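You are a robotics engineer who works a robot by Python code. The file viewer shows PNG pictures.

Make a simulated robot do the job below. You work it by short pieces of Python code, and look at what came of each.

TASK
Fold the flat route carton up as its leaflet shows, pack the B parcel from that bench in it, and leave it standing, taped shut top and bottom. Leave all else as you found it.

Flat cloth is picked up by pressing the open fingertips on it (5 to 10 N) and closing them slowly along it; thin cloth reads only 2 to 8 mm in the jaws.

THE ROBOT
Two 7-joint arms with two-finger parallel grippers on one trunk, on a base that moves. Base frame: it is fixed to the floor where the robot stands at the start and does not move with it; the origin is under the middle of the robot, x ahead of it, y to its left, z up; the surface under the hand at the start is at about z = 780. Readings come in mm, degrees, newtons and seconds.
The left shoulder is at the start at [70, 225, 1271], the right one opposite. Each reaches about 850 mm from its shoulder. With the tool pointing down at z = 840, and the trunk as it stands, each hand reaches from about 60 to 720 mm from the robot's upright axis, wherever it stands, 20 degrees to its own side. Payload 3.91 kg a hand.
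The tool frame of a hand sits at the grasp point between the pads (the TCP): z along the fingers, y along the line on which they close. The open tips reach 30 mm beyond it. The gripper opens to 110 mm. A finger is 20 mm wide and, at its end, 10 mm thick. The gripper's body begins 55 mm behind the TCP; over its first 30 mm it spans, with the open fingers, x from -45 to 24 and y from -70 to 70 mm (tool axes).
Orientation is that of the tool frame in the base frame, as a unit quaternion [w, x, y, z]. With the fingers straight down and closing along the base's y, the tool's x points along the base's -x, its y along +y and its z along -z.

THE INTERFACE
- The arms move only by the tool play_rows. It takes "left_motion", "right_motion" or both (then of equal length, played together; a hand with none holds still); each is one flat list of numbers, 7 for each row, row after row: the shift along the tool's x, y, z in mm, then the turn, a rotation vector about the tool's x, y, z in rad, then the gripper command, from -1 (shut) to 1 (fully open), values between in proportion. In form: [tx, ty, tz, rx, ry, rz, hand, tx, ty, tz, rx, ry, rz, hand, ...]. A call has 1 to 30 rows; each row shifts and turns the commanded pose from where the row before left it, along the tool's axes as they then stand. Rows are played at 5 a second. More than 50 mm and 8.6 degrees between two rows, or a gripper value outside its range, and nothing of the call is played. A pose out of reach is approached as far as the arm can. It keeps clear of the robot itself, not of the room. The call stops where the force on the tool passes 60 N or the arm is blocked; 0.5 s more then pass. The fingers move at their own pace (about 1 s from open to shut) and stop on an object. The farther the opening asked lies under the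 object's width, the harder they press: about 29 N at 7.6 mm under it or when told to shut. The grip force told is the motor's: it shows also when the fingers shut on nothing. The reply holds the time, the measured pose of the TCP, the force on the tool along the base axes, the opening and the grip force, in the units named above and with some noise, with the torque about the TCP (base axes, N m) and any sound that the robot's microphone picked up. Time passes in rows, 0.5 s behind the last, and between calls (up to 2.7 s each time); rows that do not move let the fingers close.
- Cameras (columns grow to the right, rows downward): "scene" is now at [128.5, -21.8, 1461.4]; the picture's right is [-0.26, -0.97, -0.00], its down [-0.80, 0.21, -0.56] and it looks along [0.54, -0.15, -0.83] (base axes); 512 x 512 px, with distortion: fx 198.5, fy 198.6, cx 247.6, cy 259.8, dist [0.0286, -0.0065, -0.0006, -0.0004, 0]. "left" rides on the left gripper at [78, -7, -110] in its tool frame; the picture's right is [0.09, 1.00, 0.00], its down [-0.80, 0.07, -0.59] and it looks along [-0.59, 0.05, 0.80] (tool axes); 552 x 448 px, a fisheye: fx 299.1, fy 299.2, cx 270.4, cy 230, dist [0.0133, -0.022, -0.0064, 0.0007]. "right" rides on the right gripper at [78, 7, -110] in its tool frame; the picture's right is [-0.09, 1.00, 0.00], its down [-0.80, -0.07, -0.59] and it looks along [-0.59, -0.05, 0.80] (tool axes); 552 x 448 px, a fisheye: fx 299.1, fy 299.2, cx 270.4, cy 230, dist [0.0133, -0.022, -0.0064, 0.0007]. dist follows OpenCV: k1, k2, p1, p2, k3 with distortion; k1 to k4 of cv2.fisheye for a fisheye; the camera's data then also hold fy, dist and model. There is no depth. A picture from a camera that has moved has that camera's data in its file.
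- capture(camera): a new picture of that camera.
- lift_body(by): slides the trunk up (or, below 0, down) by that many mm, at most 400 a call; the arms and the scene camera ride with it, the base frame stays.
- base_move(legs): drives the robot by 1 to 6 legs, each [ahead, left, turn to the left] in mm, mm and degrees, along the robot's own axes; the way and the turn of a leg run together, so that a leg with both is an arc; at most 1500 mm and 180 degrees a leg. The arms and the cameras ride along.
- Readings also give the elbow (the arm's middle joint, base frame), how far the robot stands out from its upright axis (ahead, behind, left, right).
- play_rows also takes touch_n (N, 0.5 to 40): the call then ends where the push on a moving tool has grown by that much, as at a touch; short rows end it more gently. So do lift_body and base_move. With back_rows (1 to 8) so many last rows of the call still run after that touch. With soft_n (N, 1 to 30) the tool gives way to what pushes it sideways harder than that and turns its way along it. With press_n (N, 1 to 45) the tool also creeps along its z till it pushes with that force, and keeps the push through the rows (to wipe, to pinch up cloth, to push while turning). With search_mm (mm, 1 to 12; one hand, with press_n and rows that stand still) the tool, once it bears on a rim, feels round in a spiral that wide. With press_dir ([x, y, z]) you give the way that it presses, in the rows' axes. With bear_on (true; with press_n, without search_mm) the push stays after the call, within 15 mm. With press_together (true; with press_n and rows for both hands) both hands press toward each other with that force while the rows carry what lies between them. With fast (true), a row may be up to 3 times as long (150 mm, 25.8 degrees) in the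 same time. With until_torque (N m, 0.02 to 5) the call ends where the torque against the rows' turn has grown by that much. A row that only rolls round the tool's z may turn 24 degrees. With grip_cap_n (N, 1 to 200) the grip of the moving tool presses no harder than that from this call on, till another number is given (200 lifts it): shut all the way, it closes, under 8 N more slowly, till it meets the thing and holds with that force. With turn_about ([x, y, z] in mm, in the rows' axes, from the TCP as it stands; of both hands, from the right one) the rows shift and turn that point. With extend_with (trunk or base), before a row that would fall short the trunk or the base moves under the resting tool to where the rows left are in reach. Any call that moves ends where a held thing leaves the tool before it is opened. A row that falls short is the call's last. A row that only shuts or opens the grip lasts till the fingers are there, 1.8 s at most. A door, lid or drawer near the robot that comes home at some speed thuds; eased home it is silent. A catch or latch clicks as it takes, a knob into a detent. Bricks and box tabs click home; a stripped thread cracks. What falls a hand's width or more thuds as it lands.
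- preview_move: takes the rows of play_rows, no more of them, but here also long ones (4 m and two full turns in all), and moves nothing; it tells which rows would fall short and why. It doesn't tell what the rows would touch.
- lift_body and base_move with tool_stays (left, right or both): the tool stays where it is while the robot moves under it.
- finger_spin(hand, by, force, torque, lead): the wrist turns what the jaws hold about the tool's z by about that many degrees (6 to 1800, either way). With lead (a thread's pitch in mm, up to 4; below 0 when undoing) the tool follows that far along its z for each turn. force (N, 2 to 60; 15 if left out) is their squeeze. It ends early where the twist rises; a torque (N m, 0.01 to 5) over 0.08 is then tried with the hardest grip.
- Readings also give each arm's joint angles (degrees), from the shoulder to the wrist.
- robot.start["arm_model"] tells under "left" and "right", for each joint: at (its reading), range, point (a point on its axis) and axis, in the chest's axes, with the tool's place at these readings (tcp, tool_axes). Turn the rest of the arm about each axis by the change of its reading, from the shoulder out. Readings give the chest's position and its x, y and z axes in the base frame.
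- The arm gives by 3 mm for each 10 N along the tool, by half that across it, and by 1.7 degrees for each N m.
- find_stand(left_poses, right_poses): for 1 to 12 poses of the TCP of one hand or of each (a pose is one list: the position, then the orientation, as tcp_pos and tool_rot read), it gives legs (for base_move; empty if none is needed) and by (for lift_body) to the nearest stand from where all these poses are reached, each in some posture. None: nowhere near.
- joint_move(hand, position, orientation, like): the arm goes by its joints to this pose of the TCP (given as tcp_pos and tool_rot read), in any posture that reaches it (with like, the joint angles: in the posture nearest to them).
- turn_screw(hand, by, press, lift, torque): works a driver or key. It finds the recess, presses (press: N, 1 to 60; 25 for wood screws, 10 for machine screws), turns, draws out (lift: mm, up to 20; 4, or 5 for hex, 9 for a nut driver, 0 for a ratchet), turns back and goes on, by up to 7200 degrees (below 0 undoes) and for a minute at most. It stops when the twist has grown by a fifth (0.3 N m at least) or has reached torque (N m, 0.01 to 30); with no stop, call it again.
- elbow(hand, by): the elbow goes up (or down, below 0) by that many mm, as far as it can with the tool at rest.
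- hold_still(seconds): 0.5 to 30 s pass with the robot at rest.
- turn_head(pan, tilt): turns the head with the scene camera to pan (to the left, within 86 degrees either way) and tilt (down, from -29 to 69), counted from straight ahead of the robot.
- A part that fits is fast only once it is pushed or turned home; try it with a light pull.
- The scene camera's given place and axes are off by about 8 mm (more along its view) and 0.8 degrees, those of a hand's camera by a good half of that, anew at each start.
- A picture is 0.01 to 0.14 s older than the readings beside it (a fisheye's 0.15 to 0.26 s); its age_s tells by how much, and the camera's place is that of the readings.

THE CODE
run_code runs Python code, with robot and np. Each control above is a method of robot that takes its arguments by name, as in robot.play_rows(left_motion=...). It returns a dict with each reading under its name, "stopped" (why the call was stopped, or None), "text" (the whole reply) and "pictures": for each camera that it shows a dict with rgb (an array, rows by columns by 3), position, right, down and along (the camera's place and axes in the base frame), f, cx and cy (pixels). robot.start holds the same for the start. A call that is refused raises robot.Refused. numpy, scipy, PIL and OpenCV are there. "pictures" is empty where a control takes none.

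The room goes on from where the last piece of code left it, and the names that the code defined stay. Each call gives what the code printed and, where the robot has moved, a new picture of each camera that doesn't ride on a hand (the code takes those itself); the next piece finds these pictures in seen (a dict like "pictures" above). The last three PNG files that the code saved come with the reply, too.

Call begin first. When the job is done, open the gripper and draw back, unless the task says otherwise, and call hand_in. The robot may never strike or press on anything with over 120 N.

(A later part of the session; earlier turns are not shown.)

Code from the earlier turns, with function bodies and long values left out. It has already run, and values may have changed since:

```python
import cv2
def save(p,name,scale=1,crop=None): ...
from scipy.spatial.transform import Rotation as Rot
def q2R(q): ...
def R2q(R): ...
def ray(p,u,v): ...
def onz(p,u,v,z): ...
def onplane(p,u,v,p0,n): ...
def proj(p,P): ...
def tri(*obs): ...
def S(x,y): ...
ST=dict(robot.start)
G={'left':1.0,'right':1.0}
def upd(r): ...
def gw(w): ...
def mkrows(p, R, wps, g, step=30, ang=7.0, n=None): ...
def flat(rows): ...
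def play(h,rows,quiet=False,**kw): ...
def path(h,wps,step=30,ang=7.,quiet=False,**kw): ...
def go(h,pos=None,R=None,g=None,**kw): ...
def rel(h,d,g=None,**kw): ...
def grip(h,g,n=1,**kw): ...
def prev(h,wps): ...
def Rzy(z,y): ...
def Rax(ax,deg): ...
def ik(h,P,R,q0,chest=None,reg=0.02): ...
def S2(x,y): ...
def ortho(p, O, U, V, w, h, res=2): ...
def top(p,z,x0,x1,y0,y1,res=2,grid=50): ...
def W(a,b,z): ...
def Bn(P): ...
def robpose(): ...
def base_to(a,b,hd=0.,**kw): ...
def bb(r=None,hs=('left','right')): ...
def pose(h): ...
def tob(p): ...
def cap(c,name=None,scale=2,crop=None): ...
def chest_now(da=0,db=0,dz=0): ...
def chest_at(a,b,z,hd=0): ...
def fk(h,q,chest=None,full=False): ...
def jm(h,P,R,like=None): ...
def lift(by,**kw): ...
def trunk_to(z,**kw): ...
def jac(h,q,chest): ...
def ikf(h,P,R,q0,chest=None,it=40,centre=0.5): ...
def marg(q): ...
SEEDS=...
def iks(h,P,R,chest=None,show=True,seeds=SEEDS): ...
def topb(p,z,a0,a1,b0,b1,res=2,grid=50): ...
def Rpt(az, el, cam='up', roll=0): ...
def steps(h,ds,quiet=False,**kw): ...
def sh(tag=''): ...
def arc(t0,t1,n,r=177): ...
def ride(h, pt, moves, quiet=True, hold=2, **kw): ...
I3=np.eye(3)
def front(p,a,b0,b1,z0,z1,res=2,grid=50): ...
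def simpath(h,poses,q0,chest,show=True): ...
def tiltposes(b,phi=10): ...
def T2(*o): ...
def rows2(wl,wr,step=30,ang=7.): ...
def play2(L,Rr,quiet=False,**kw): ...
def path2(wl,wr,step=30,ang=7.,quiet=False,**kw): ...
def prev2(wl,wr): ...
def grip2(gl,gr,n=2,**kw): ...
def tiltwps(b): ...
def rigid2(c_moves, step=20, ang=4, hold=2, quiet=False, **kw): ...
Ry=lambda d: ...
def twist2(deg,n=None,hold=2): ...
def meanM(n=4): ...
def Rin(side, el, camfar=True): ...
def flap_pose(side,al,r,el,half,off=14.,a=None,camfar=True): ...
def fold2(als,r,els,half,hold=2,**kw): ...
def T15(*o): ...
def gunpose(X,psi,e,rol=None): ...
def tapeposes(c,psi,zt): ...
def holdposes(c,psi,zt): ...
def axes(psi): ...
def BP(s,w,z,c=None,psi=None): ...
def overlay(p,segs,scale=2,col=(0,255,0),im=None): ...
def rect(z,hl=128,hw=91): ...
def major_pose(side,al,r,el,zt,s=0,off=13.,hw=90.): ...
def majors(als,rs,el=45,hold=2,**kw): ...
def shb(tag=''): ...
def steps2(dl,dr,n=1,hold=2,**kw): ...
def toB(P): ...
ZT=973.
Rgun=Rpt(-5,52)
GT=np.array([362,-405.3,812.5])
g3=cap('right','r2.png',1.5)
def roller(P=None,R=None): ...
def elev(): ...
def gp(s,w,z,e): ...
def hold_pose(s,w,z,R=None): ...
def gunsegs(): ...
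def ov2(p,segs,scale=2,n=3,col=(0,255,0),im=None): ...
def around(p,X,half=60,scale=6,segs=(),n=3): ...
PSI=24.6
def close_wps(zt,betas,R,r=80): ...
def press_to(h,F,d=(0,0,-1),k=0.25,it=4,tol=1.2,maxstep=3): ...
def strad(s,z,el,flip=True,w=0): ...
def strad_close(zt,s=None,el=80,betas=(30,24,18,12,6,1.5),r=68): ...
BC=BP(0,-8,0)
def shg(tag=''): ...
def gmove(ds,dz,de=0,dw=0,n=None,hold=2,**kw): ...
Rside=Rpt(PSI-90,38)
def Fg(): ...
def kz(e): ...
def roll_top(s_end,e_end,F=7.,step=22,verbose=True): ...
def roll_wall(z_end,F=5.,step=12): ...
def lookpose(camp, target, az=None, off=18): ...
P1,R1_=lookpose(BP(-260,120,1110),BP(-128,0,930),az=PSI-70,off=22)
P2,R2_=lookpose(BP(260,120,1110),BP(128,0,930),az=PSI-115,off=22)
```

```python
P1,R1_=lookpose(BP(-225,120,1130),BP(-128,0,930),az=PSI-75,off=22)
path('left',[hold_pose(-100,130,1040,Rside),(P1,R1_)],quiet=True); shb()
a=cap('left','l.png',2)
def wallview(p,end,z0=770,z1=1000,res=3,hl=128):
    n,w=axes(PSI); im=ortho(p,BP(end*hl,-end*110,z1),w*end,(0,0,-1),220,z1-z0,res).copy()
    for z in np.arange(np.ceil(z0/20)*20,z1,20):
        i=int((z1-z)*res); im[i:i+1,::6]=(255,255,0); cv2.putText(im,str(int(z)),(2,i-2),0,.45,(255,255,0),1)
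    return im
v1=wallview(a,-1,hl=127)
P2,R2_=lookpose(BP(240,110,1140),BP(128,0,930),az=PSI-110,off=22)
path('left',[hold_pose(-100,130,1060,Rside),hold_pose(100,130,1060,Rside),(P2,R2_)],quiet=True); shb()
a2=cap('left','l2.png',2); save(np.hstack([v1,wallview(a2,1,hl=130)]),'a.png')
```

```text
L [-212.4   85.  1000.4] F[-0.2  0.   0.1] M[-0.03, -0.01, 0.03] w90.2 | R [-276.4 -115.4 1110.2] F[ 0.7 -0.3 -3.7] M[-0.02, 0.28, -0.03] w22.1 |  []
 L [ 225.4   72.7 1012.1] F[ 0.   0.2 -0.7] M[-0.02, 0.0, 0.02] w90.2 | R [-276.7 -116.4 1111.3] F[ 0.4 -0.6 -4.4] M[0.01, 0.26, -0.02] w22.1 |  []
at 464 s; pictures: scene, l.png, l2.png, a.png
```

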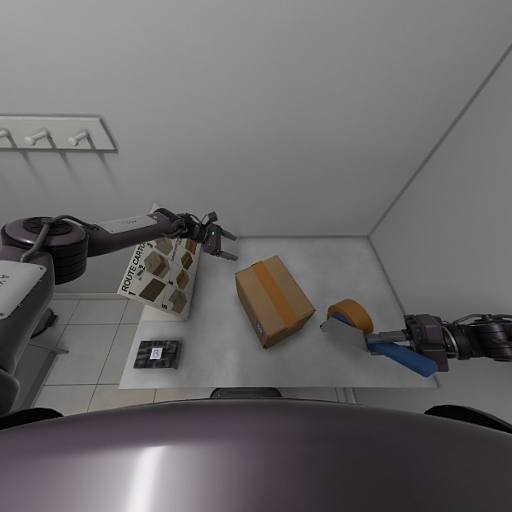

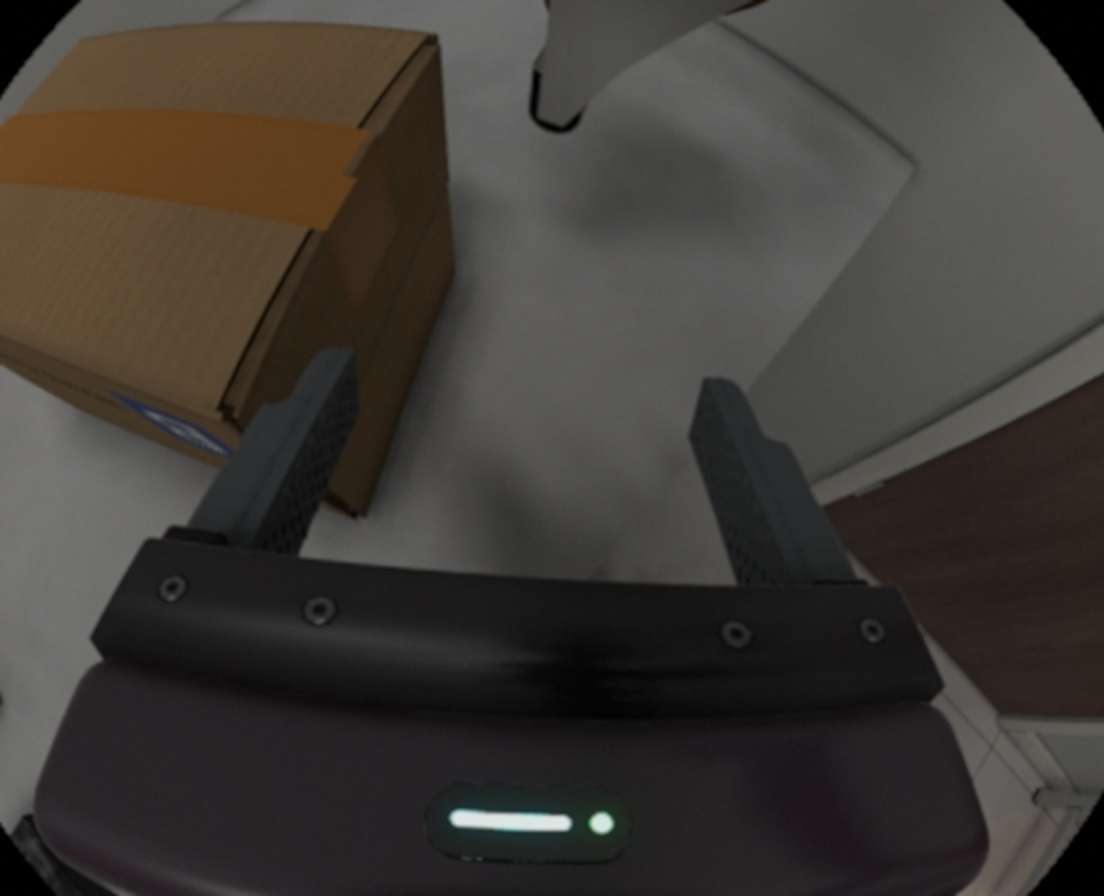

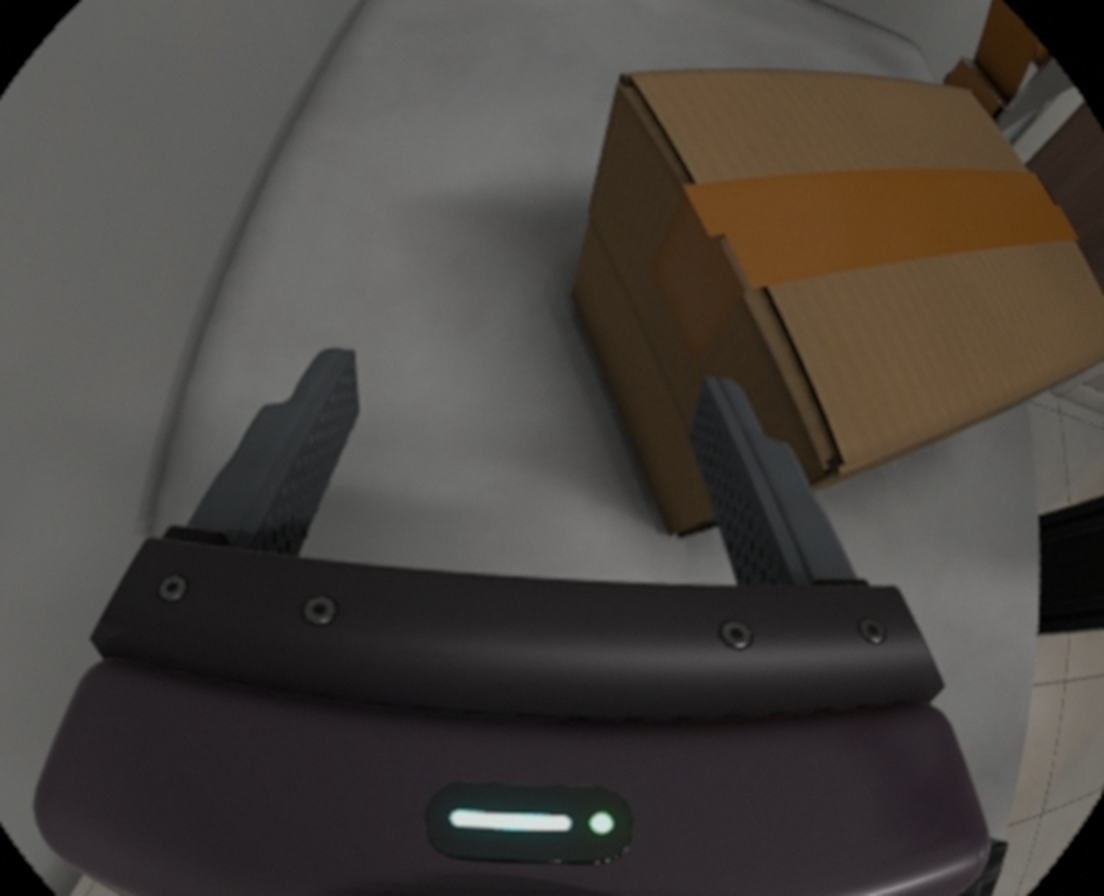

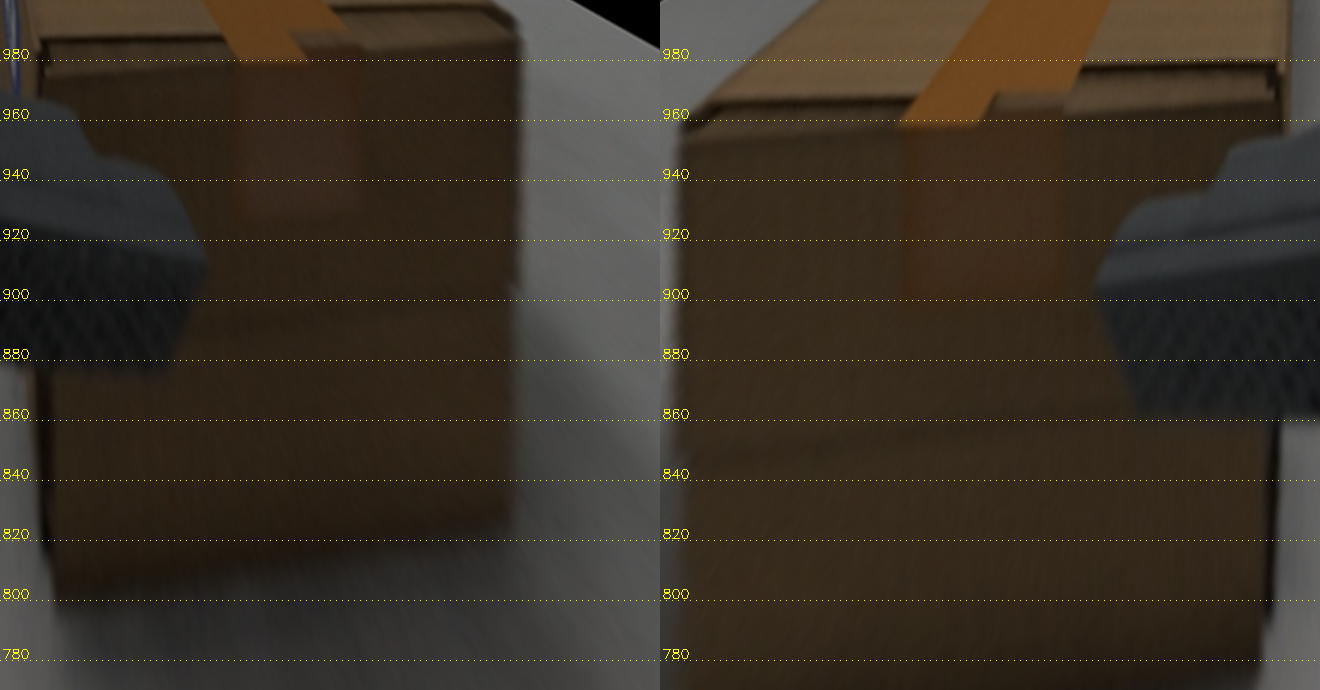

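```python
path('left',[hold_pose(100,130,1080,Rside),hold_pose(0,170,1080,Rside)],quiet=True)
wpb=[gp(-120,-220,1000,45),((330,-370,1080),Rpt(10,52)),((362,-405,950),Rgun)]
p,R=pose('right')
for P1,R1_ in wpb:
    for t in (.33,.66,1):
        Rt=R@Rot.from_rotvec(Rot.from_matrix(R.T@R1_).as_rotvec()*t).as_matrix(); Pt=p+(np.array(P1)-p)*t
        print(Pt,roller(Pt,Rt),toB(roller(Pt,Rt)),'wrist',Pt-Rt[:,2]*190)
    p,R=np.array(P1),R1_
prev('right',wpb+[(GT,Rgun)])
```

```text
[ 241.  -237.7 1128.5] [ 336.9 -188.   960.6] [-155.1 -146.9  960.6] wrist [ 231.3 -406.8 1214.5]
[ 268.6 -264.6 1145.6] [ 367.6 -213.5  980. ] [-137.8 -182.9  980. ] wrist [ 257.3 -434.5 1230. ]
[ 297.  -292.4 1163.2] [ 399.2 -239.8 1000. ] [-120. -220. 1000.] wrist [ 284.1 -462.9 1245.9]
[ 307.9 -318.  1135.7] [ 456.6 -308.8 1002.9] [ -96.5 -306.6 1002.9] wrist [ 278.3 -446.3 1272.7]
[ 318.8 -343.6 1108.3] [ 503.3 -353.9 1032.9] [ -72.8 -367.  1032.9] wrist [ 252.  -417.  1270.3]
[ 330. -370. 1080.] [ 529.5 -369.5 1074.8] [ -55.5 -392.2 1074.8] wrist [ 214.8 -390.3 1229.7]
[ 340.6 -381.6 1037.1] [ 539.4 -398.3 1031.9] [ -58.5 -422.4 1031.9] wrist [ 224.  -391.8 1186.8]
[ 351.1 -393.1  994.2] [ 547.7 -426.9  989. ] [ -62.8 -451.9  989. ] wrist [ 234.1 -393.3 1143.9]
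[ 362 -405  950] [ 554.8 -456.2  944.8] [ -68.6 -481.5  944.8] wrist [ 245.5 -394.8 1099.7]
every row is in reach
at 468 s; pictures: scene
```

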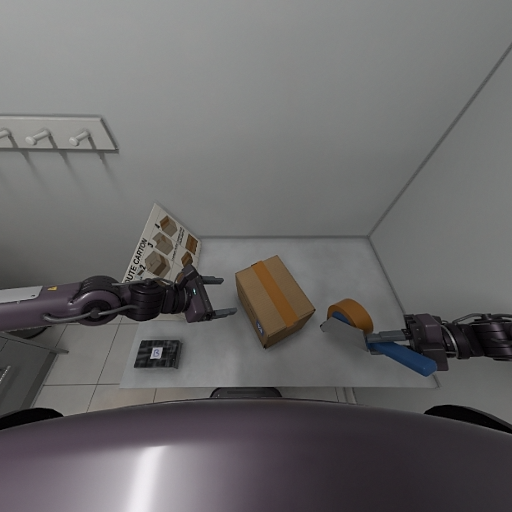

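```python
wpb=[gp(-140,-130,1030,55),((330,-350,1100),Rpt(10,52)),((362,-405,950),Rgun)]
p,R=pose('right'); mn=0
for P1,R1_ in wpb:
    for t in (.2,.4,.6,.8,1):
        Rt=R@Rot.from_rotvec(Rot.from_matrix(R.T@R1_).as_rotvec()*t).as_matrix(); Pt=p+(np.array(P1)-p)*t
        mn=min(mn,(Pt-Rt[:,2]*200)[1])
    p,R=np.array(P1),R1_
print(mn)
path('right',wpb+[(GT+[0,0,20],Rgun)],step=20,ang=5)
g4=cap('right')
go('right',GT+[0,0,-8],Rgun,step=2,touch_n=5)
r=upd(robot.hold_still(seconds=0.5)); bb(r,('right',))
save(np.hstack([g3['rgb'],g4['rgb']]),'r.png',1.5)
```

```text
-394.2683133673746
t=477.3 stop=None
 right: P=[ 359.3 -404.6  831.9] z=[0.61, -0.05, -0.79] y=[-0.09, -1.0, -0.01] F=[ 0.3 -0.7 -4.2] M=[-0.07, 0.33, 0.01] w=22.1 gf=28.7 q=[26, 65, -96, 66, 18, -4, -84] el=[96, -380, 1311]
  > stops so far: 1
t=480.4 stop=stopped in row 13 (right hand): the force on the tool changed by as much as was asked; the commanded pose now lies on the row's line, as far along as the tool got
 right: P=[ 363.4 -404.4  811.7] z=[0.61, -0.05, -0.79] y=[-0.08, -1.0, -0.0] F=[ 0.6  0.7 -2.9] M=[-0.04, 0.29, 0.03] w=22.1 gf=28.4 q=[25, 61, -96, 60, 19, -3, -83] el=[103, -366, 1289]
  > stops so far: 1
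  > stopped in row 13 (right hand): the force on the tool changed by as much as was asked; the commanded pose now lies on the row's line, as far along as the tool got
t=480.9 stop=None
 right: P=[ 363.4 -404.4  811.7] z=[0.61, -0.05, -0.79] y=[-0.09, -1.0, 0.0] F=[-0.3  0.8 -2.2] M=[-0.01, 0.29, 0.0] w=22.1 gf=28.8 q=[25, 61, -96, 60, 19, -3, -83] el=[103, -366, 1289]
  > left_mean force: [0.2, 0.24, -0.23]
  > right_mean force: [0.37, -0.13, -1.66]
  > stops so far: 1
at 481 s; pictures: scene, r.png
```

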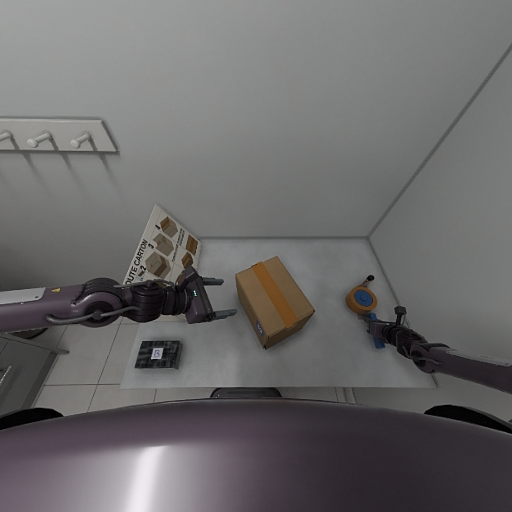

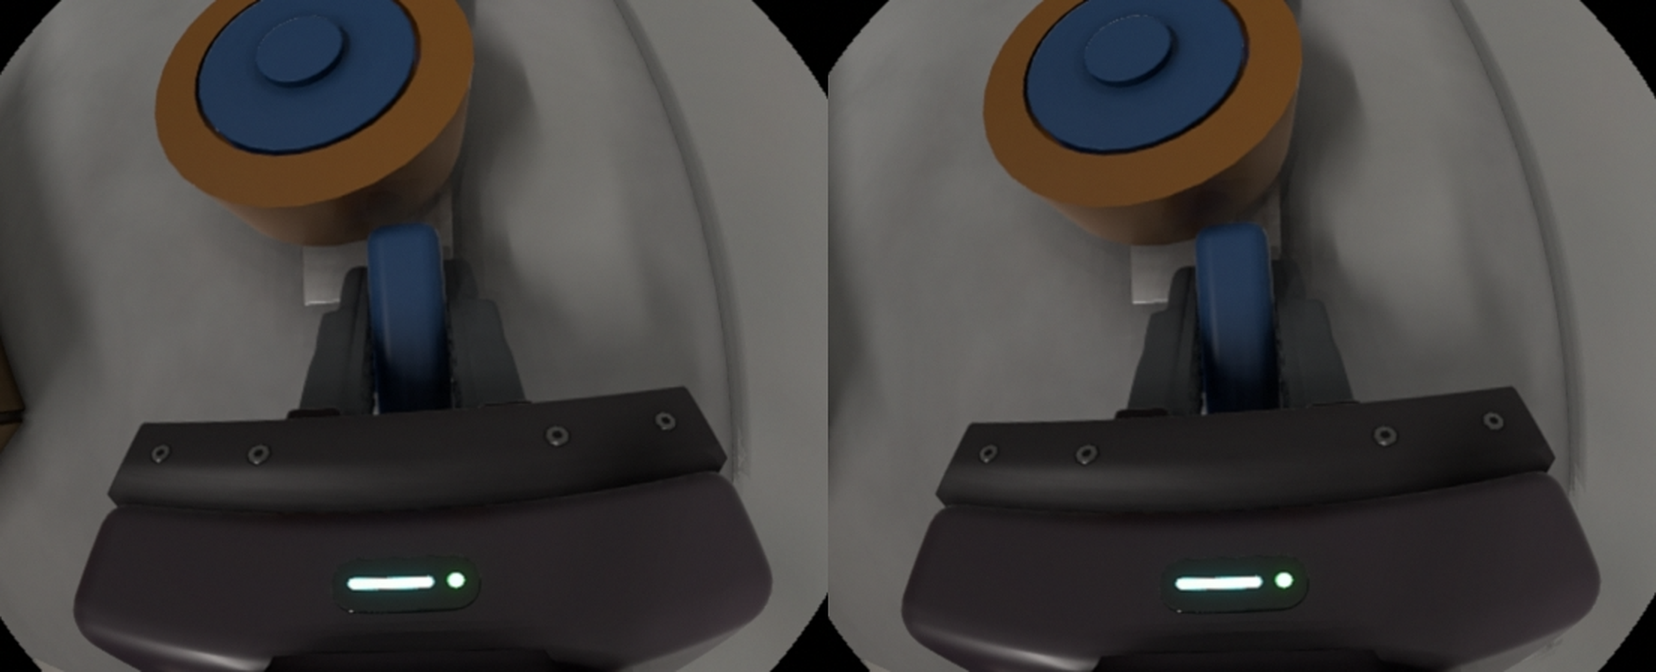

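```python
grip('right',gw(50),2,quiet=True)
gun_put=pose('right')
path('right',[(GT+[-12,1,40],Rgun),(GT+[-20,10,150],Rgun)],step=15,quiet=True)
def flip_pose(side,c,psi,z,th,half=91.):
    n,w=axes(psi); zz=-side*w; x=-np.array([0,0,1.])*np.cos(np.radians(th))+n*np.sin(np.radians(th))
    return np.array([c[0],c[1],z])+side*w*(half+30),np.stack([x,np.cross(zz,x),zz],1)
def flipseq(side,cend,psiend):
    c0=BC[:2]; out=[]
    for t,z,th in[(0,895,0),(.3,970,10),(.6,985,50),(1,985,90),(1,985,130),(1,950,180),(1,858,180)]:
        out.append(flip_pose(side,c0+(np.array(cend)-c0)*t,PSI+(psiend-PSI)*t,z,th))
    return out
for rb,zc_ in ((70,1200),(70,1280),(110,1200)):
  ch=chest_at(-32,rb,zc_); print('base',rb,zc_)
  for h,side in(('left',1),('right',-1)):
    P=flipseq(side,(430,40),0); o=iks(h,*P[0],chest=ch,show=False,seeds=SEEDS[:3]+SEEDS[4:6])
    for m,q,el in o[:3]:
        out=simpath(h,P,q,ch,False); print('  ',h,[round(x[0]) if x[1]<2 else -1 for x in out],np.round(out[0][2]).astype(int),np.round(out[-1][2]).astype(int),'elb',int(min(x[3][1] for x in out)),int(max(x[3][1] for x in out)),int(min(x[3][2] for x in out)))
```

```text
base 70 1200
   left [30, 25, 30, 42, 42, 45, 46] [ 41  63 -98 114  25  22  48] [  55   51 -101   83   13   58 -123] elb 518 572 1079
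   left [30, 25, 31, 43, 43, 42, 36] [-11  47 -28 114 -19  23  27] [  46   52  -84   83   -7   59 -136] elb 509 548 988
   left [29, 24, 30, 42, 42, 46, 44] [ 19  62 -71 115  12  24  42] [  51   52  -95   83    5   59 -128] elb 519 570 1054
   right [18, 31, 41, 41, 41, 39, 43] [  69   40 -110   55   -6   97   47] [  56   56 -104   79   20   66 -117] elb -427 -332 1093
   right [17, 31, 41, 45, 45, 42, 44] [  71   39 -111   54  -19   98   36] [  55   56 -103   79   18   66 -119] elb -428 -326 1092
base 70 1280
   left [45, 37, 41, 49, 45, 39, 45] [ 33  54 -96  99  29  29  47] [  47   40 -102   64   23   65 -120] elb 474 553 1111
   left [45, 37, 42, 54, 53, 40, 39] [ -6  42 -37  99 -18  31  20] [  44   41  -93   65    6   66 -133] elb 479 534 1049
   left [44, 36, 41, 53, 53, 45, 48] [ 17  53 -74 100  14  32  38] [  46   41  -99   65   17   65 -124] elb 476 551 1096
   right [9, 28, 38, 37, 36, 35, 42] [  58   26 -108   30    0  106   47] [  45   43 -102   59   30   73 -114] elb -405 -270 1115
base 110 1200
   left [31, 25, 30, 41, 41, 45, 45] [ 41  57 -97 113  25  17  46] [  55   47 -102   84   13   54 -123] elb 543 598 1062
   left [30, 25, 31, 43, 42, 42, 37] [ -7  42 -34 114 -18  18  25] [  46   48  -85   84   -6   54 -135] elb 529 575 970
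   left [30, 24, 30, 41, 41, 46, 45] [ 20  56 -72 114  10  19  39] [  52   48  -95   84    6   54 -127] elb 545 594 1030
   right [13, 26, 36, 41, 41, 38, 43] [  71   41 -112   51  -10  102   43] [  55   58 -104   76   24   72 -114] elb -393 -296 1095
at 485 s; pictures: scene
```

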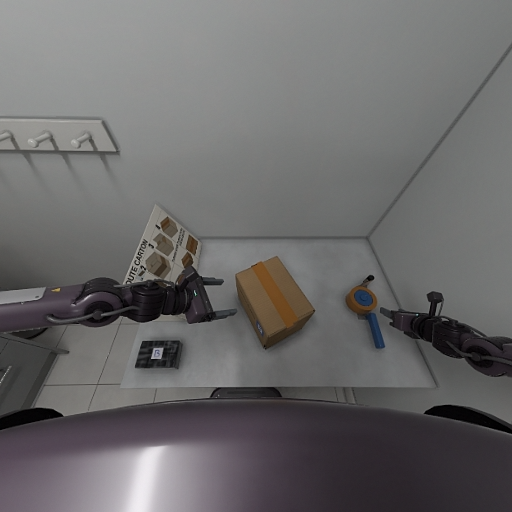

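```python
go('right',(430,-300,1060),Rpt(40,60),quiet=True)
trunk_to(1215,tool_stays='both'); bb()
ZG=898
def fp(side,z,th,half=91.): return flip_pose(side,BC[:2],PSI,z,th,half)
wl=[fp(1,1050,135,135),fp(1,1020,90,130),fp(1,1000,45,125),fp(1,970,0,120),fp(1,ZG+15,0,115)]
wr=[(np.array([480,-230,1060]),Rpt(85,45,roll=45)),fp(-1,1020,90,130),fp(-1,1000,45,125),fp(-1,970,0,120),fp(-1,ZG+15,0,115)]
print(wr[0][1][:,0],wr[1][1][:,0])
prev('left',wl+[fp(1,ZG,0),fp(1,985,0),fp(1,985,90),fp(1,985,170),fp(1,855,180)])
prev('right',wr+[fp(-1,ZG,0),fp(-1,985,0),fp(-1,985,90),fp(-1,985,170),fp(-1,855,180)])
```

```text
lift None 1309.9
t=489.6 stop=None
 left: P=[ 337.1  181.8 1106. ] z=[0.33, -0.71, -0.62] y=[-0.91, -0.42, -0.0] F=[ 0.1 -0.2  0.2] M=[0.01, 0.01, -0.02] w=90.2 gf=0.0 q=[92, 78, -104, 143, -30, -5, -98] el=[117, 626, 1306]
 right: P=[ 429.1 -300.2 1060.7] z=[0.39, 0.32, -0.86] y=[0.64, -0.77, -0.0] F=[ 0.1 -0.5  0.5] M=[0.01, -0.01, 0.03] w=50.0 gf=0.0 q=[65, 94, -70, 107, -58, 13, -113] el=[38, -414, 1315]
  > left hand out of reach, approached as far as the arm can: row 1
  > stops so far: 1
[0.7 0.4 0.5] [ 0.9  0.4 -0. ]
every row is in reach
right hand would fall short: row 5, 6, 10 (row 5: joint 6 at its end (1 is at the shoulder); short by 29.0 mm and 2.0 degrees; the last pose is in reach with the trunk moved by -150.0 mm; with extend_with the robot looks for a place from which the rows are in reach)
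at 490 s; pictures: scene
```

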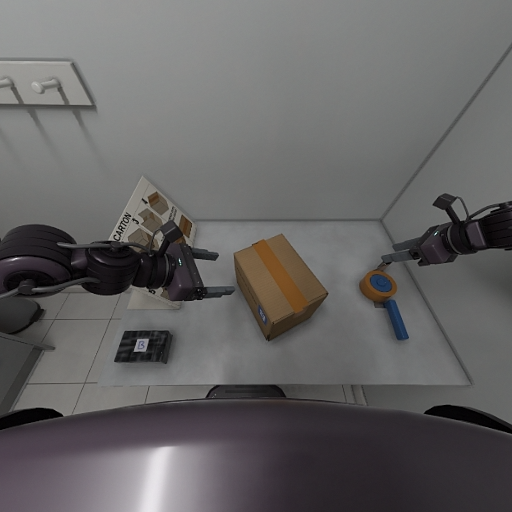

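```python
path('left',[w_+(gw(90),) for w_ in wl[:4]],quiet=True); path('right',[w_+(gw(90),) for w_ in wr[:4]],quiet=True); bb()
trunk_to(1210,tool_stays='both'); base_to(-25,80,0,tool_stays='both'); bb()
prev2([fp(1,ZG,0),fp(1,985,0),fp(1,985,90),fp(1,985,170),fp(1,855,180)],[fp(-1,ZG,0),fp(-1,985,0),fp(-1,985,90),fp(-1,985,170),fp(-1,855,180)])
a=cap('left');b=cap('right'); segs=rect(971)+rect(869)
save(overlay(a,segs,1.5),'l.png');save(overlay(b,segs,1.5),'r.png')
```

```text
t=502.9 stop=None
 left: P=[354.5 145.3 968.8] z=[0.41, -0.91, 0.0] y=[0.91, 0.41, -0.0] F=[0.9 0.4 0.7] M=[-0.02, -0.01, 0.0] w=90.2 gf=0.1 q=[41, 58, -103, 110, 30, 23, 47] el=[146, 582, 1172]
 right: P=[ 477.9 -126.6  968.6] z=[-0.42, 0.91, -0.0] y=[-0.91, -0.42, 0.01] F=[-0.5 -0.3  0.3] M=[0.03, -0.03, 0.01] w=90.0 gf=0.1 q=[67, 31, -118, 31, -18, 114, 30] el=[280, -252, 1196]
  > stops so far: 1
lift None 1212.4
base None [-26.1  80.2  -0.1]
t=506.5 stop=None
 left: P=[353.5 145.6 969.3] z=[0.41, -0.91, 0.0] y=[0.91, 0.41, -0.01] F=[-0.4 -0.5  0.3] M=[0.0, 0.03, 0.01] w=90.2 gf=0.1 q=[48, 74, -101, 127, 23, 20, 50] el=[115, 591, 1144]
 right: P=[ 477.8 -125.9  969.6] z=[-0.42, 0.91, -0.0] y=[-0.91, -0.42, 0.0] F=[0.3 0.1 0.6] M=[0.02, 0.0, -0.03] w=90.0 gf=0.0 q=[82, 45, -115, 60, -30, 101, 30] el=[266, -343, 1172]
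  > stops so far: 1
every row is in reach
at 506 s; pictures: scene, l.png, r.png
```

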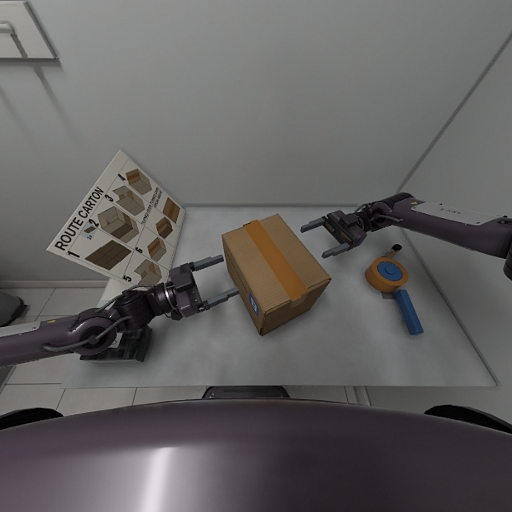

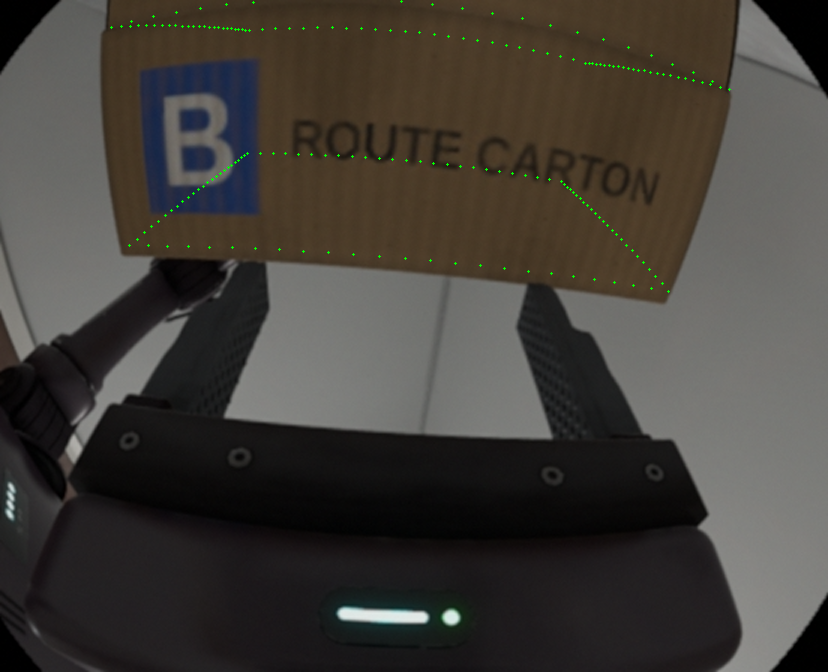

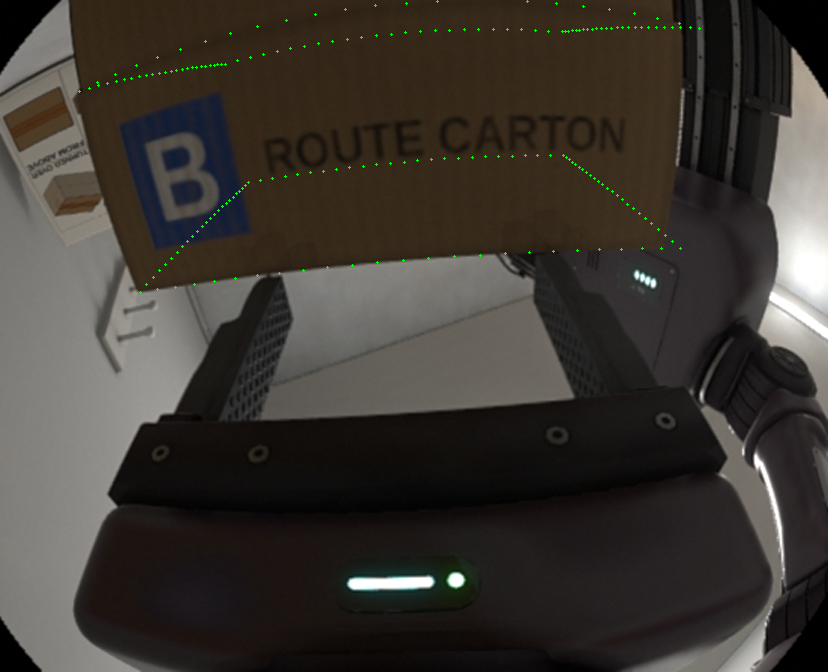

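```python
BC=BP(1,1.5,0); nv,wv=axes(PSI)
path2([fp(1,925,0,110)],[fp(-1,925,0,110)],step=15,quiet=True)
path2([fp(1,ZG,0,104)],[fp(-1,ZG,0,104)],step=4,touch_n=4,quiet=True); shb()
path2([fp(1,ZG,0,95)],[fp(-1,ZG,0,95)],step=3,quiet=True); shb()
def squeeze(F=9,it=8):
    for i in range(it):
        r=upd(robot.hold_still(seconds=0.5)); u=pose('left')[1][:,2]
        fl,fr=-Bn(r['left_mean force'])@u,Bn(r['right_mean force'])@u; f=(fl+fr)/2
        if abs(f-F)<1.2: break
        d=np.clip((F-f)*0.28,-2,2); steps2(u*d,-u*d,hold=0)
    shb(f'{fl:.1f} {fr:.1f}')
squeeze()
```

```text
L [ -2.1 134.2 895.4] F[ 0.4  0.2 -0.5] M[-0.04, 0.02, 0.0] w90.2 | R [   1.9 -133.8  896.4] F[-0.5 -0.1 -0.4] M[-0.02, -0.0, 0.03] w90.0 |  []
 L [  1.  124.2 899.1] F[-0.3 -0.1 -0.6] M[0.01, 0.02, -0.01] w90.1 | R [  -1.6 -124.2  899.2] F[ 0.6 -0.1  0.5] M[-0.01, 0.02, 0.01] w90.0 |  []
8.2 8.2 L [ -0.2 121.8 898.7] F[1.6 9.5 1.2] M[-0.08, 0.03, 0.19] w90.6 | R [  -0.7 -124.3  898.6] F[ -1.2 -10.3  -0.7] M[0.05, -0.01, 0.17] w90.0 |  []
at 516 s; pictures: scene
```

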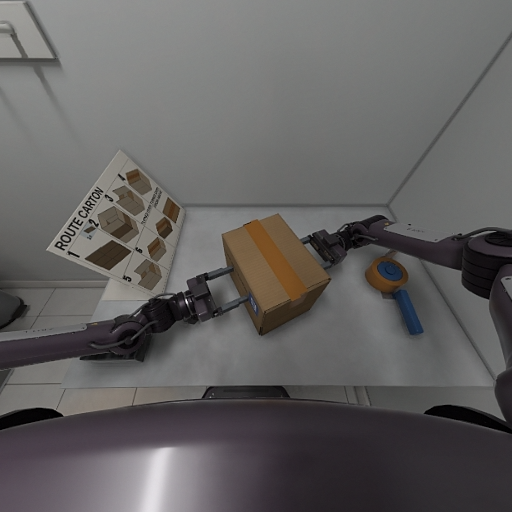

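```python
rigid2([((0,0,30),I3)],step=6,quiet=True); shb()
rigid2([((0,0,60),I3),((0,0,60),Rax(-wv,45))],step=10,ang=4,quiet=True); shb()
rigid2([((0,0,0),Rax(-wv,45))],ang=4,quiet=True); shb()
```

```text
L [  0.8 122.8 928.8] F[0.9 9.  0. ] M[-0.03, 0.03, 0.09] w90.6 | R [  -1.7 -123.6  927.6] F[-1.8 -8.1 -0.5] M[0.08, -0.01, 0.09] w90.0 |  []
 L [  0.8 121.  990.1] F[1.8 9.1 0. ] M[-0.06, 0.11, 0.18] w90.5 | R [  -1.2 -124.8  986.9] F[-1.1 -8.5 -1.6] M[0.01, -0.12, 0.13] w89.9 |  []
 L [  0.2 121.5 992.4] F[ 1.   9.7 -0.2] M[-0.08, -0.02, 0.05] w90.5 | R [   1.  -125.1  986.8] F[-0.9 -9.5 -1.1] M[0.01, -0.0, 0.06] w89.9 |  []
at 524 s; pictures: scene
```

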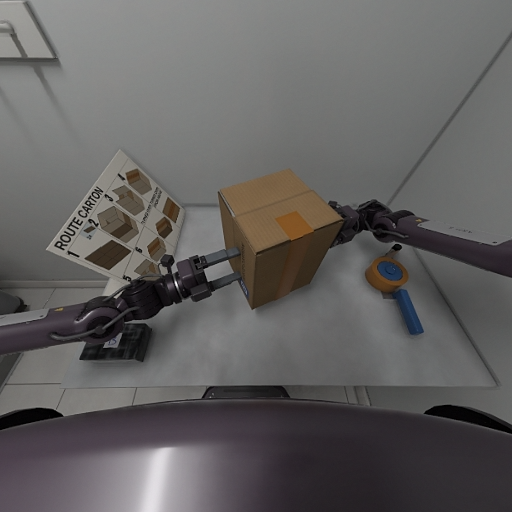

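```python
steps2((0,0,-2.5),(0,0,2.5),hold=0)
n=23
play2([[0,0,0,0,0,np.radians(90)/n,G['left']]]*n,[[0,0,0,0,0,-np.radians(90)/n,G['right']]]*n,True); shb()
print(pose('left')[1][:,0].round(3).tolist(),pose('right')[1][:,0].round(3).tolist())
path2([fp(1,890,180,90.5)],[fp(-1,890,180,90.5)],step=10,quiet=True); shb()
squeeze(9,2)
```

```text
L [ -1.1 121.1 987. ] F[-0.4  9.6  0.1] M[-0.01, 0.14, -0.27] w90.5 | R [   0.9 -125.2  990. ] F[ 0.6 -9.6 -0.3] M[-0.01, -0.16, 0.12] w89.8 |  []
[0.006, 0.002, 1.0] [-0.004, 0.002, 1.0]
 L [ -0.5 122.7 890.7] F[-0.6 14.7  0. ] M[0.05, 0.07, -0.37] w90.5 | R [  -0.3 -122.3  890.8] F[  1.6 -14.3  -1.4] M[-0.02, -0.12, -0.07] w89.8 |  []
10.5 11.0 L [ -1.  124.9 890.2] F[-1.2 11.6 -0.4] M[-0.03, 0.06, -0.33] w90.5 | R [  -0.2 -122.3  890.3] F[  1.3 -10.3   0. ] M[0.0, -0.06, -0.04] w89.8 |  []
at 534 s; pictures: scene
```

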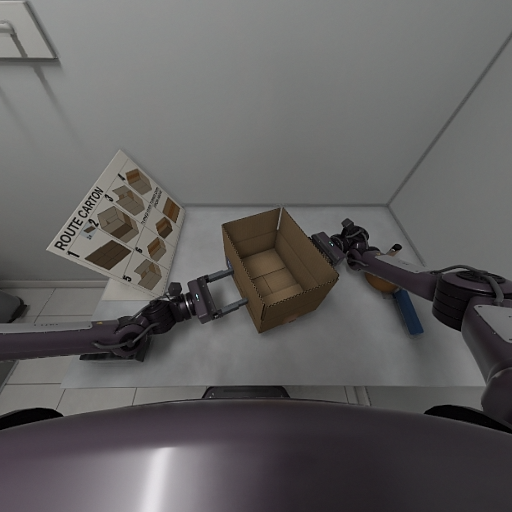

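```python
for h in('left','right'):
    P,T,pts,axs=fk(h,ST[h+'_joint angles'],full=True); print(h,[np.round(x).astype(int).tolist() for x in pts[3:]],np.round(axs[4],2).tolist(),np.round(axs[5],2).tolist())
s=cap('scene','s.png',4,(40,220,440,400))
```

```text
left [[172, 556, 1101], [237, 354, 910], [285, 299, 892], [307, 248, 893]] [-0.5, -0.63, 0.6] [-0.58, -0.26, -0.77]
right [[250, -306, 1064], [470, -284, 884], [543, -272, 892], [521, -222, 892]] [0.16, -0.99, -0.03] [-0.11, -0.05, 0.99]
at 534 s; pictures: s.png
```

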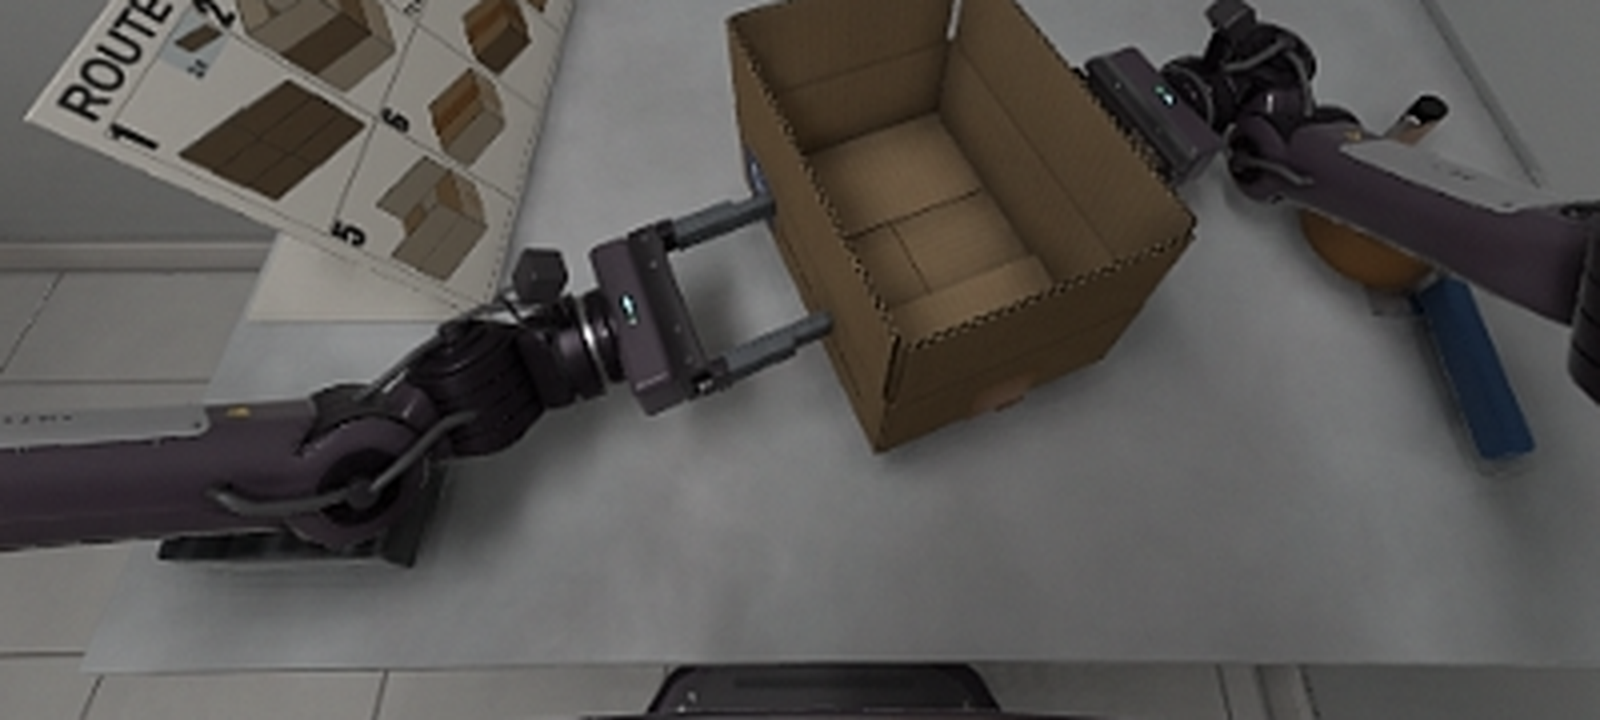

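```python
def ride_rows(h,pt,moves,hold=2):
    p,R=pose(h); pt=np.array(pt,float); X=p+R@pt; wps=[]; Rc=R
    for d,dR in moves:
        X=X+np.array(d,float); Rc=dR@Rc; wps.append((X-Rc@pt,Rc))
    rows,g=mkrows(p,R,wps,G[h],n=[1]*len(wps)); return rows+[[0,0,0,0,0,0,g]]*hold
print((Rax(nv,20)@pose('left')[1])[:,2],(Rax(nv,-20)@pose('right')[1])[:,2])
play2(ride_rows('left',(9,0,30),[((0,0,0),Rax(nv,2))]*10),ride_rows('right',(9,0,30),[((0,0,0),Rax(nv,-2))]*10),True); shb()
squeeze(9,3)
for h in('left','right'):
    P,T,pts,axs=fk(h,ST[h+'_joint angles'],full=True); print(h,[np.round(x).astype(int).tolist() for x in pts[3:]])
```

```text
[ 0.4 -0.9 -0.3] [-0.4  0.9 -0.3]
 L [ -1.9 125.8 902. ] F[-2.3 10.4 -0.8] M[0.04, -0.05, -0.28] w91.0 | R [  -0.4 -124.3  901.2] F[ 1.3 -9.  -0.4] M[-0.03, 0.05, -0.25] w89.9 |  []
8.9 9.2 L [ -1.9 125.7 902. ] F[-2.1  9.9 -0.5] M[0.03, -0.01, -0.24] w91.0 | R [  -0.6 -124.3  901. ] F[ 1.9 -9.7 -1.1] M[-0.06, 0.01, -0.19] w89.9 |  []
left [[165, 575, 1149], [257, 352, 996], [287, 289, 969], [308, 242, 950]]
right [[290, -306, 1151], [486, -312, 944], [538, -263, 969], [517, -216, 950]]
at 538 s; pictures: scene
```

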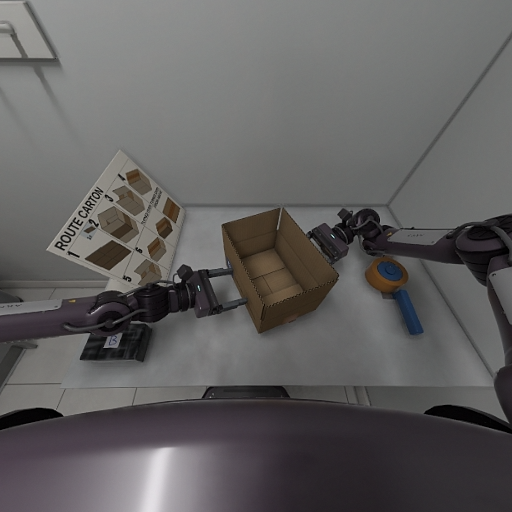

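```python
steps2((0,0,-24),(0,0,-24),n=4,hold=0); shb()
steps2((0,0,-18),(0,0,-18),n=12,hold=0,touch_n=3); shb()
r=upd(robot.hold_still(seconds=0.5)); print(Bn(r['left_mean force']),Bn(r['right_mean force']))
```

```text
L [ -1.6 123.4 877.5] F[-2.3 11.5 -0.6] M[0.04, -0.03, -0.28] w91.0 | R [  -0.4 -124.9  877.7] F[  2.2 -11.7  -1.3] M[-0.01, 0.01, -0.17] w89.9 |  []
 L [ -2.1 125.5 866.6] F[-0.3  1.5  0.3] M[-0.05, 0.01, -0.05] w90.4 | R [   0.4 -124.6  865.8] F[-0.1 -1.4  0.2] M[0.01, 0.04, -0.06] w89.9 | stopped in row 10 (right hand): the force on the tool changed by as mu []
[-0.2  0.5  0.2] [ 0.7 -0.5 -0.4]
at 542 s; pictures: scene
```

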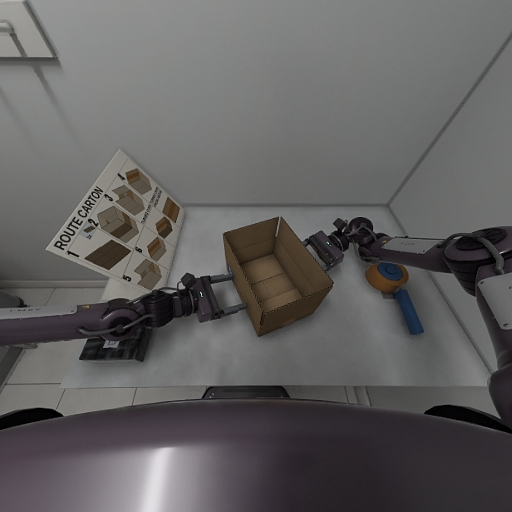

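```python
steps2(wv*20+[0,0,10],-wv*20+[0,0,10],n=3,hold=0)
path2([(BP(0,150,1000),Rpt(PSI-90,40))],[(BP(-10,-170,1010),Rpt(PSI+70,45))],step=20,quiet=True)
trunk_to(1350); base_to(-30,110,0)
go('right',(440,-280,1120),Rpt(60,60),quiet=True)
Rc=Rzy([0,0,-1],-wv)
path('left',[(BP(0,120,1100),Rpt(PSI-60,70)),(BP(0,93,1040),Rc,gw(50))]); bb(hs=('right',))
a=cap('left'); save(overlay(a,rect(882)+[(BP(-125,93,969),BP(125,93,969))]),'l.png')
```

```text
lift None 1349.2
base None [-31.6 114.6   0. ]
t=556.7 stop=None
 left: P=[ 378.2   97.4 1040.5] z=[0.0, 0.0, -1.0] y=[0.41, -0.91, -0.0] F=[-0.2 -1.1 -0.2] M=[-0.02, -0.02, -0.03] w=50.1 gf=0.0 q=[101, 10, -110, 101, -70, 7, 25] el=[337, 367, 1400]
  > stops so far: 1
t=556.7 stop=None
 right: P=[ 442.1 -283.3 1118. ] z=[0.25, 0.43, -0.87] y=[0.87, -0.5, 0.0] F=[-0.1 -0.3 -0.2] M=[-0.03, -0.01, 0.01] w=89.8 gf=0.0 q=[115, 86, -116, 100, -67, 23, -132] el=[77, -413, 1357]
  > stops so far: 1
at 557 s; pictures: scene, l.png
```

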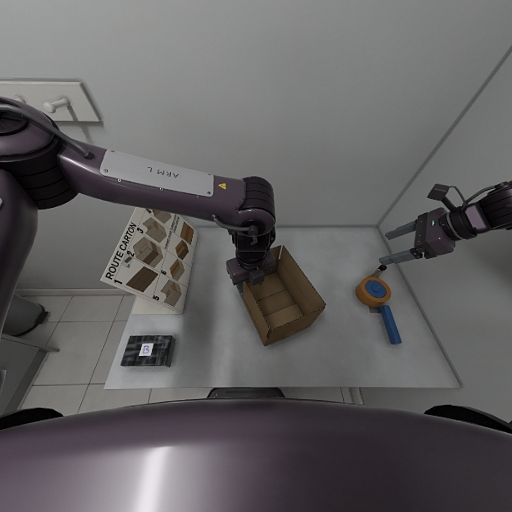

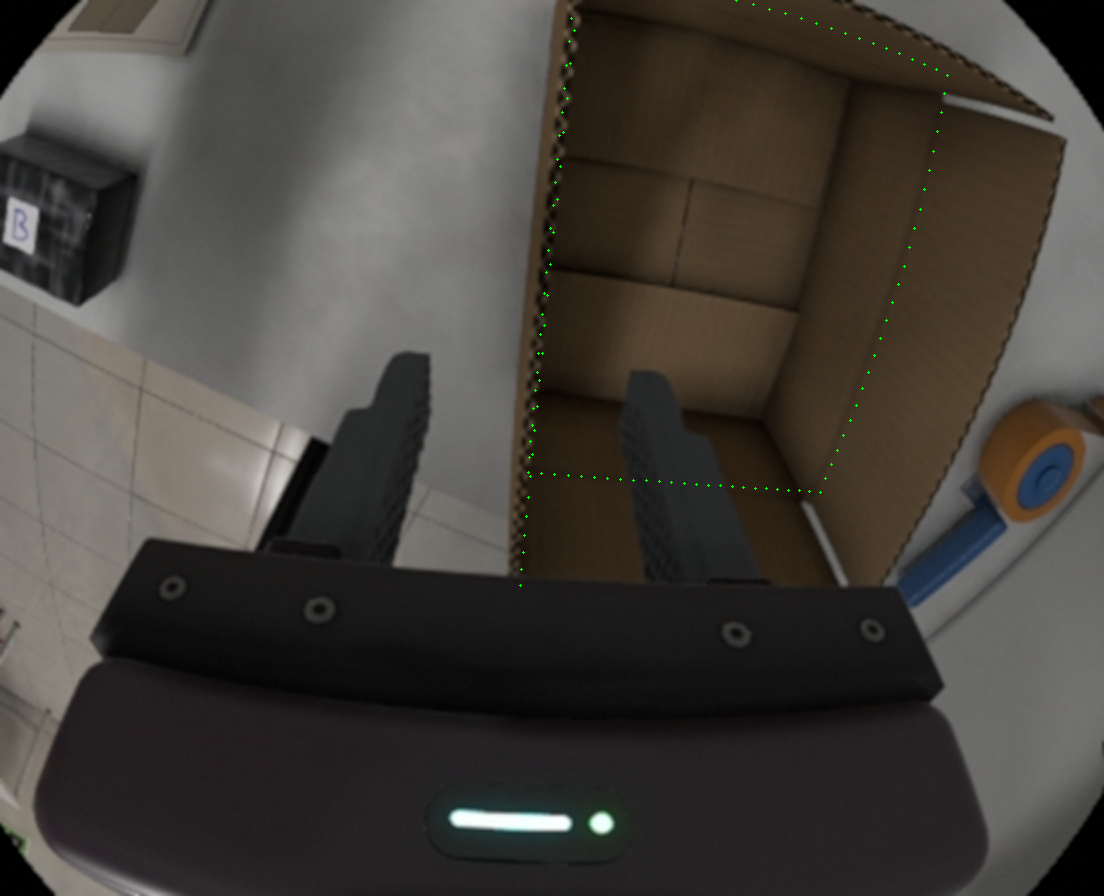

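```python
C=[toB(onz(a,u/2,v/2,882)) for u,v in [(943,97),(805,503)]]; print(C,[toB(onz(a,u/2,v/2,969)) for u,v in [(1065,142),(572,20),(518,540)]])
BC=BP((C[0][0]+C[1][0])/2*0.6,1,0)
go('left',BP(0,92,945),Rc,step=15,quiet=True); grip('left',-1,3,quiet=True); shb()
c0=BC.copy(); c1=np.array([440.,40,0]); P0=BP(0,92,0)-c0
wps=[(c0+P0+[0,0,970],Rc)]
for k in range(1,6):
    Q=Rax([0,0,1],(90-PSI)*k/5); wps.append((c0+(c1-c0)*k/5+Q@P0+[0,0,970],Q@Rc))
path('left',wps,step=12,ang=5,quiet=True)
p,R=pose('left'); go('left',(wps[-1][0][0],wps[-1][0][1],956),step=8,quiet=True); go('left',(wps[-1][0][0],wps[-1][0][1],938),step=2,touch_n=3)
grip('left',gw(50),2,quiet=True); rel('left',(0,0,90),quiet=True)
PSI=90.; BC=c1.copy(); nv,wv=axes(PSI)
a=cap('left'); save(overlay(a,rect(882)),'l.png')
```

```text
[array([114.9, -91. , 882. ]), array([-138.1,  -84.7,  882. ])] [array([111.3, -95.6, 969. ]), array([ 96.5,  93.6, 969. ]), array([-97.2,  95.2, 969. ])]
 L [  1.1  93.  944.6] F[ 0.5 -0.2  0.5] M[-0.03, -0.04, -0.04] w2.9 | R [ -93.2 -279.7 1118. ] F[0.5 0.1 0.1] M[-0.01, 0.01, -0.03] w89.8 |  []
t=566.8 stop=stopped in row 8 (left hand): the force on the tool changed by as much as was asked; the commanded pose now lies on the row's line, as far along as the tool got
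 left: P=[348.5  39.  945.3] z=[0.01, 0.0, -1.0] y=[1.0, 0.01, 0.01] F=[-0.  -0.5 -1. ] M=[-0.14, 0.03, -0.03] w=2.9 gf=29.0 q=[83, -2, -110, 87, -70, -6, 89] el=[336, 310, 1311]
  > stops so far: 1
  > stopped in row 8 (left hand): the force on the tool changed by as much as was asked; the commanded pose now lies on the row's line, as far along as the tool got
at 569 s; pictures: scene, l.png
```

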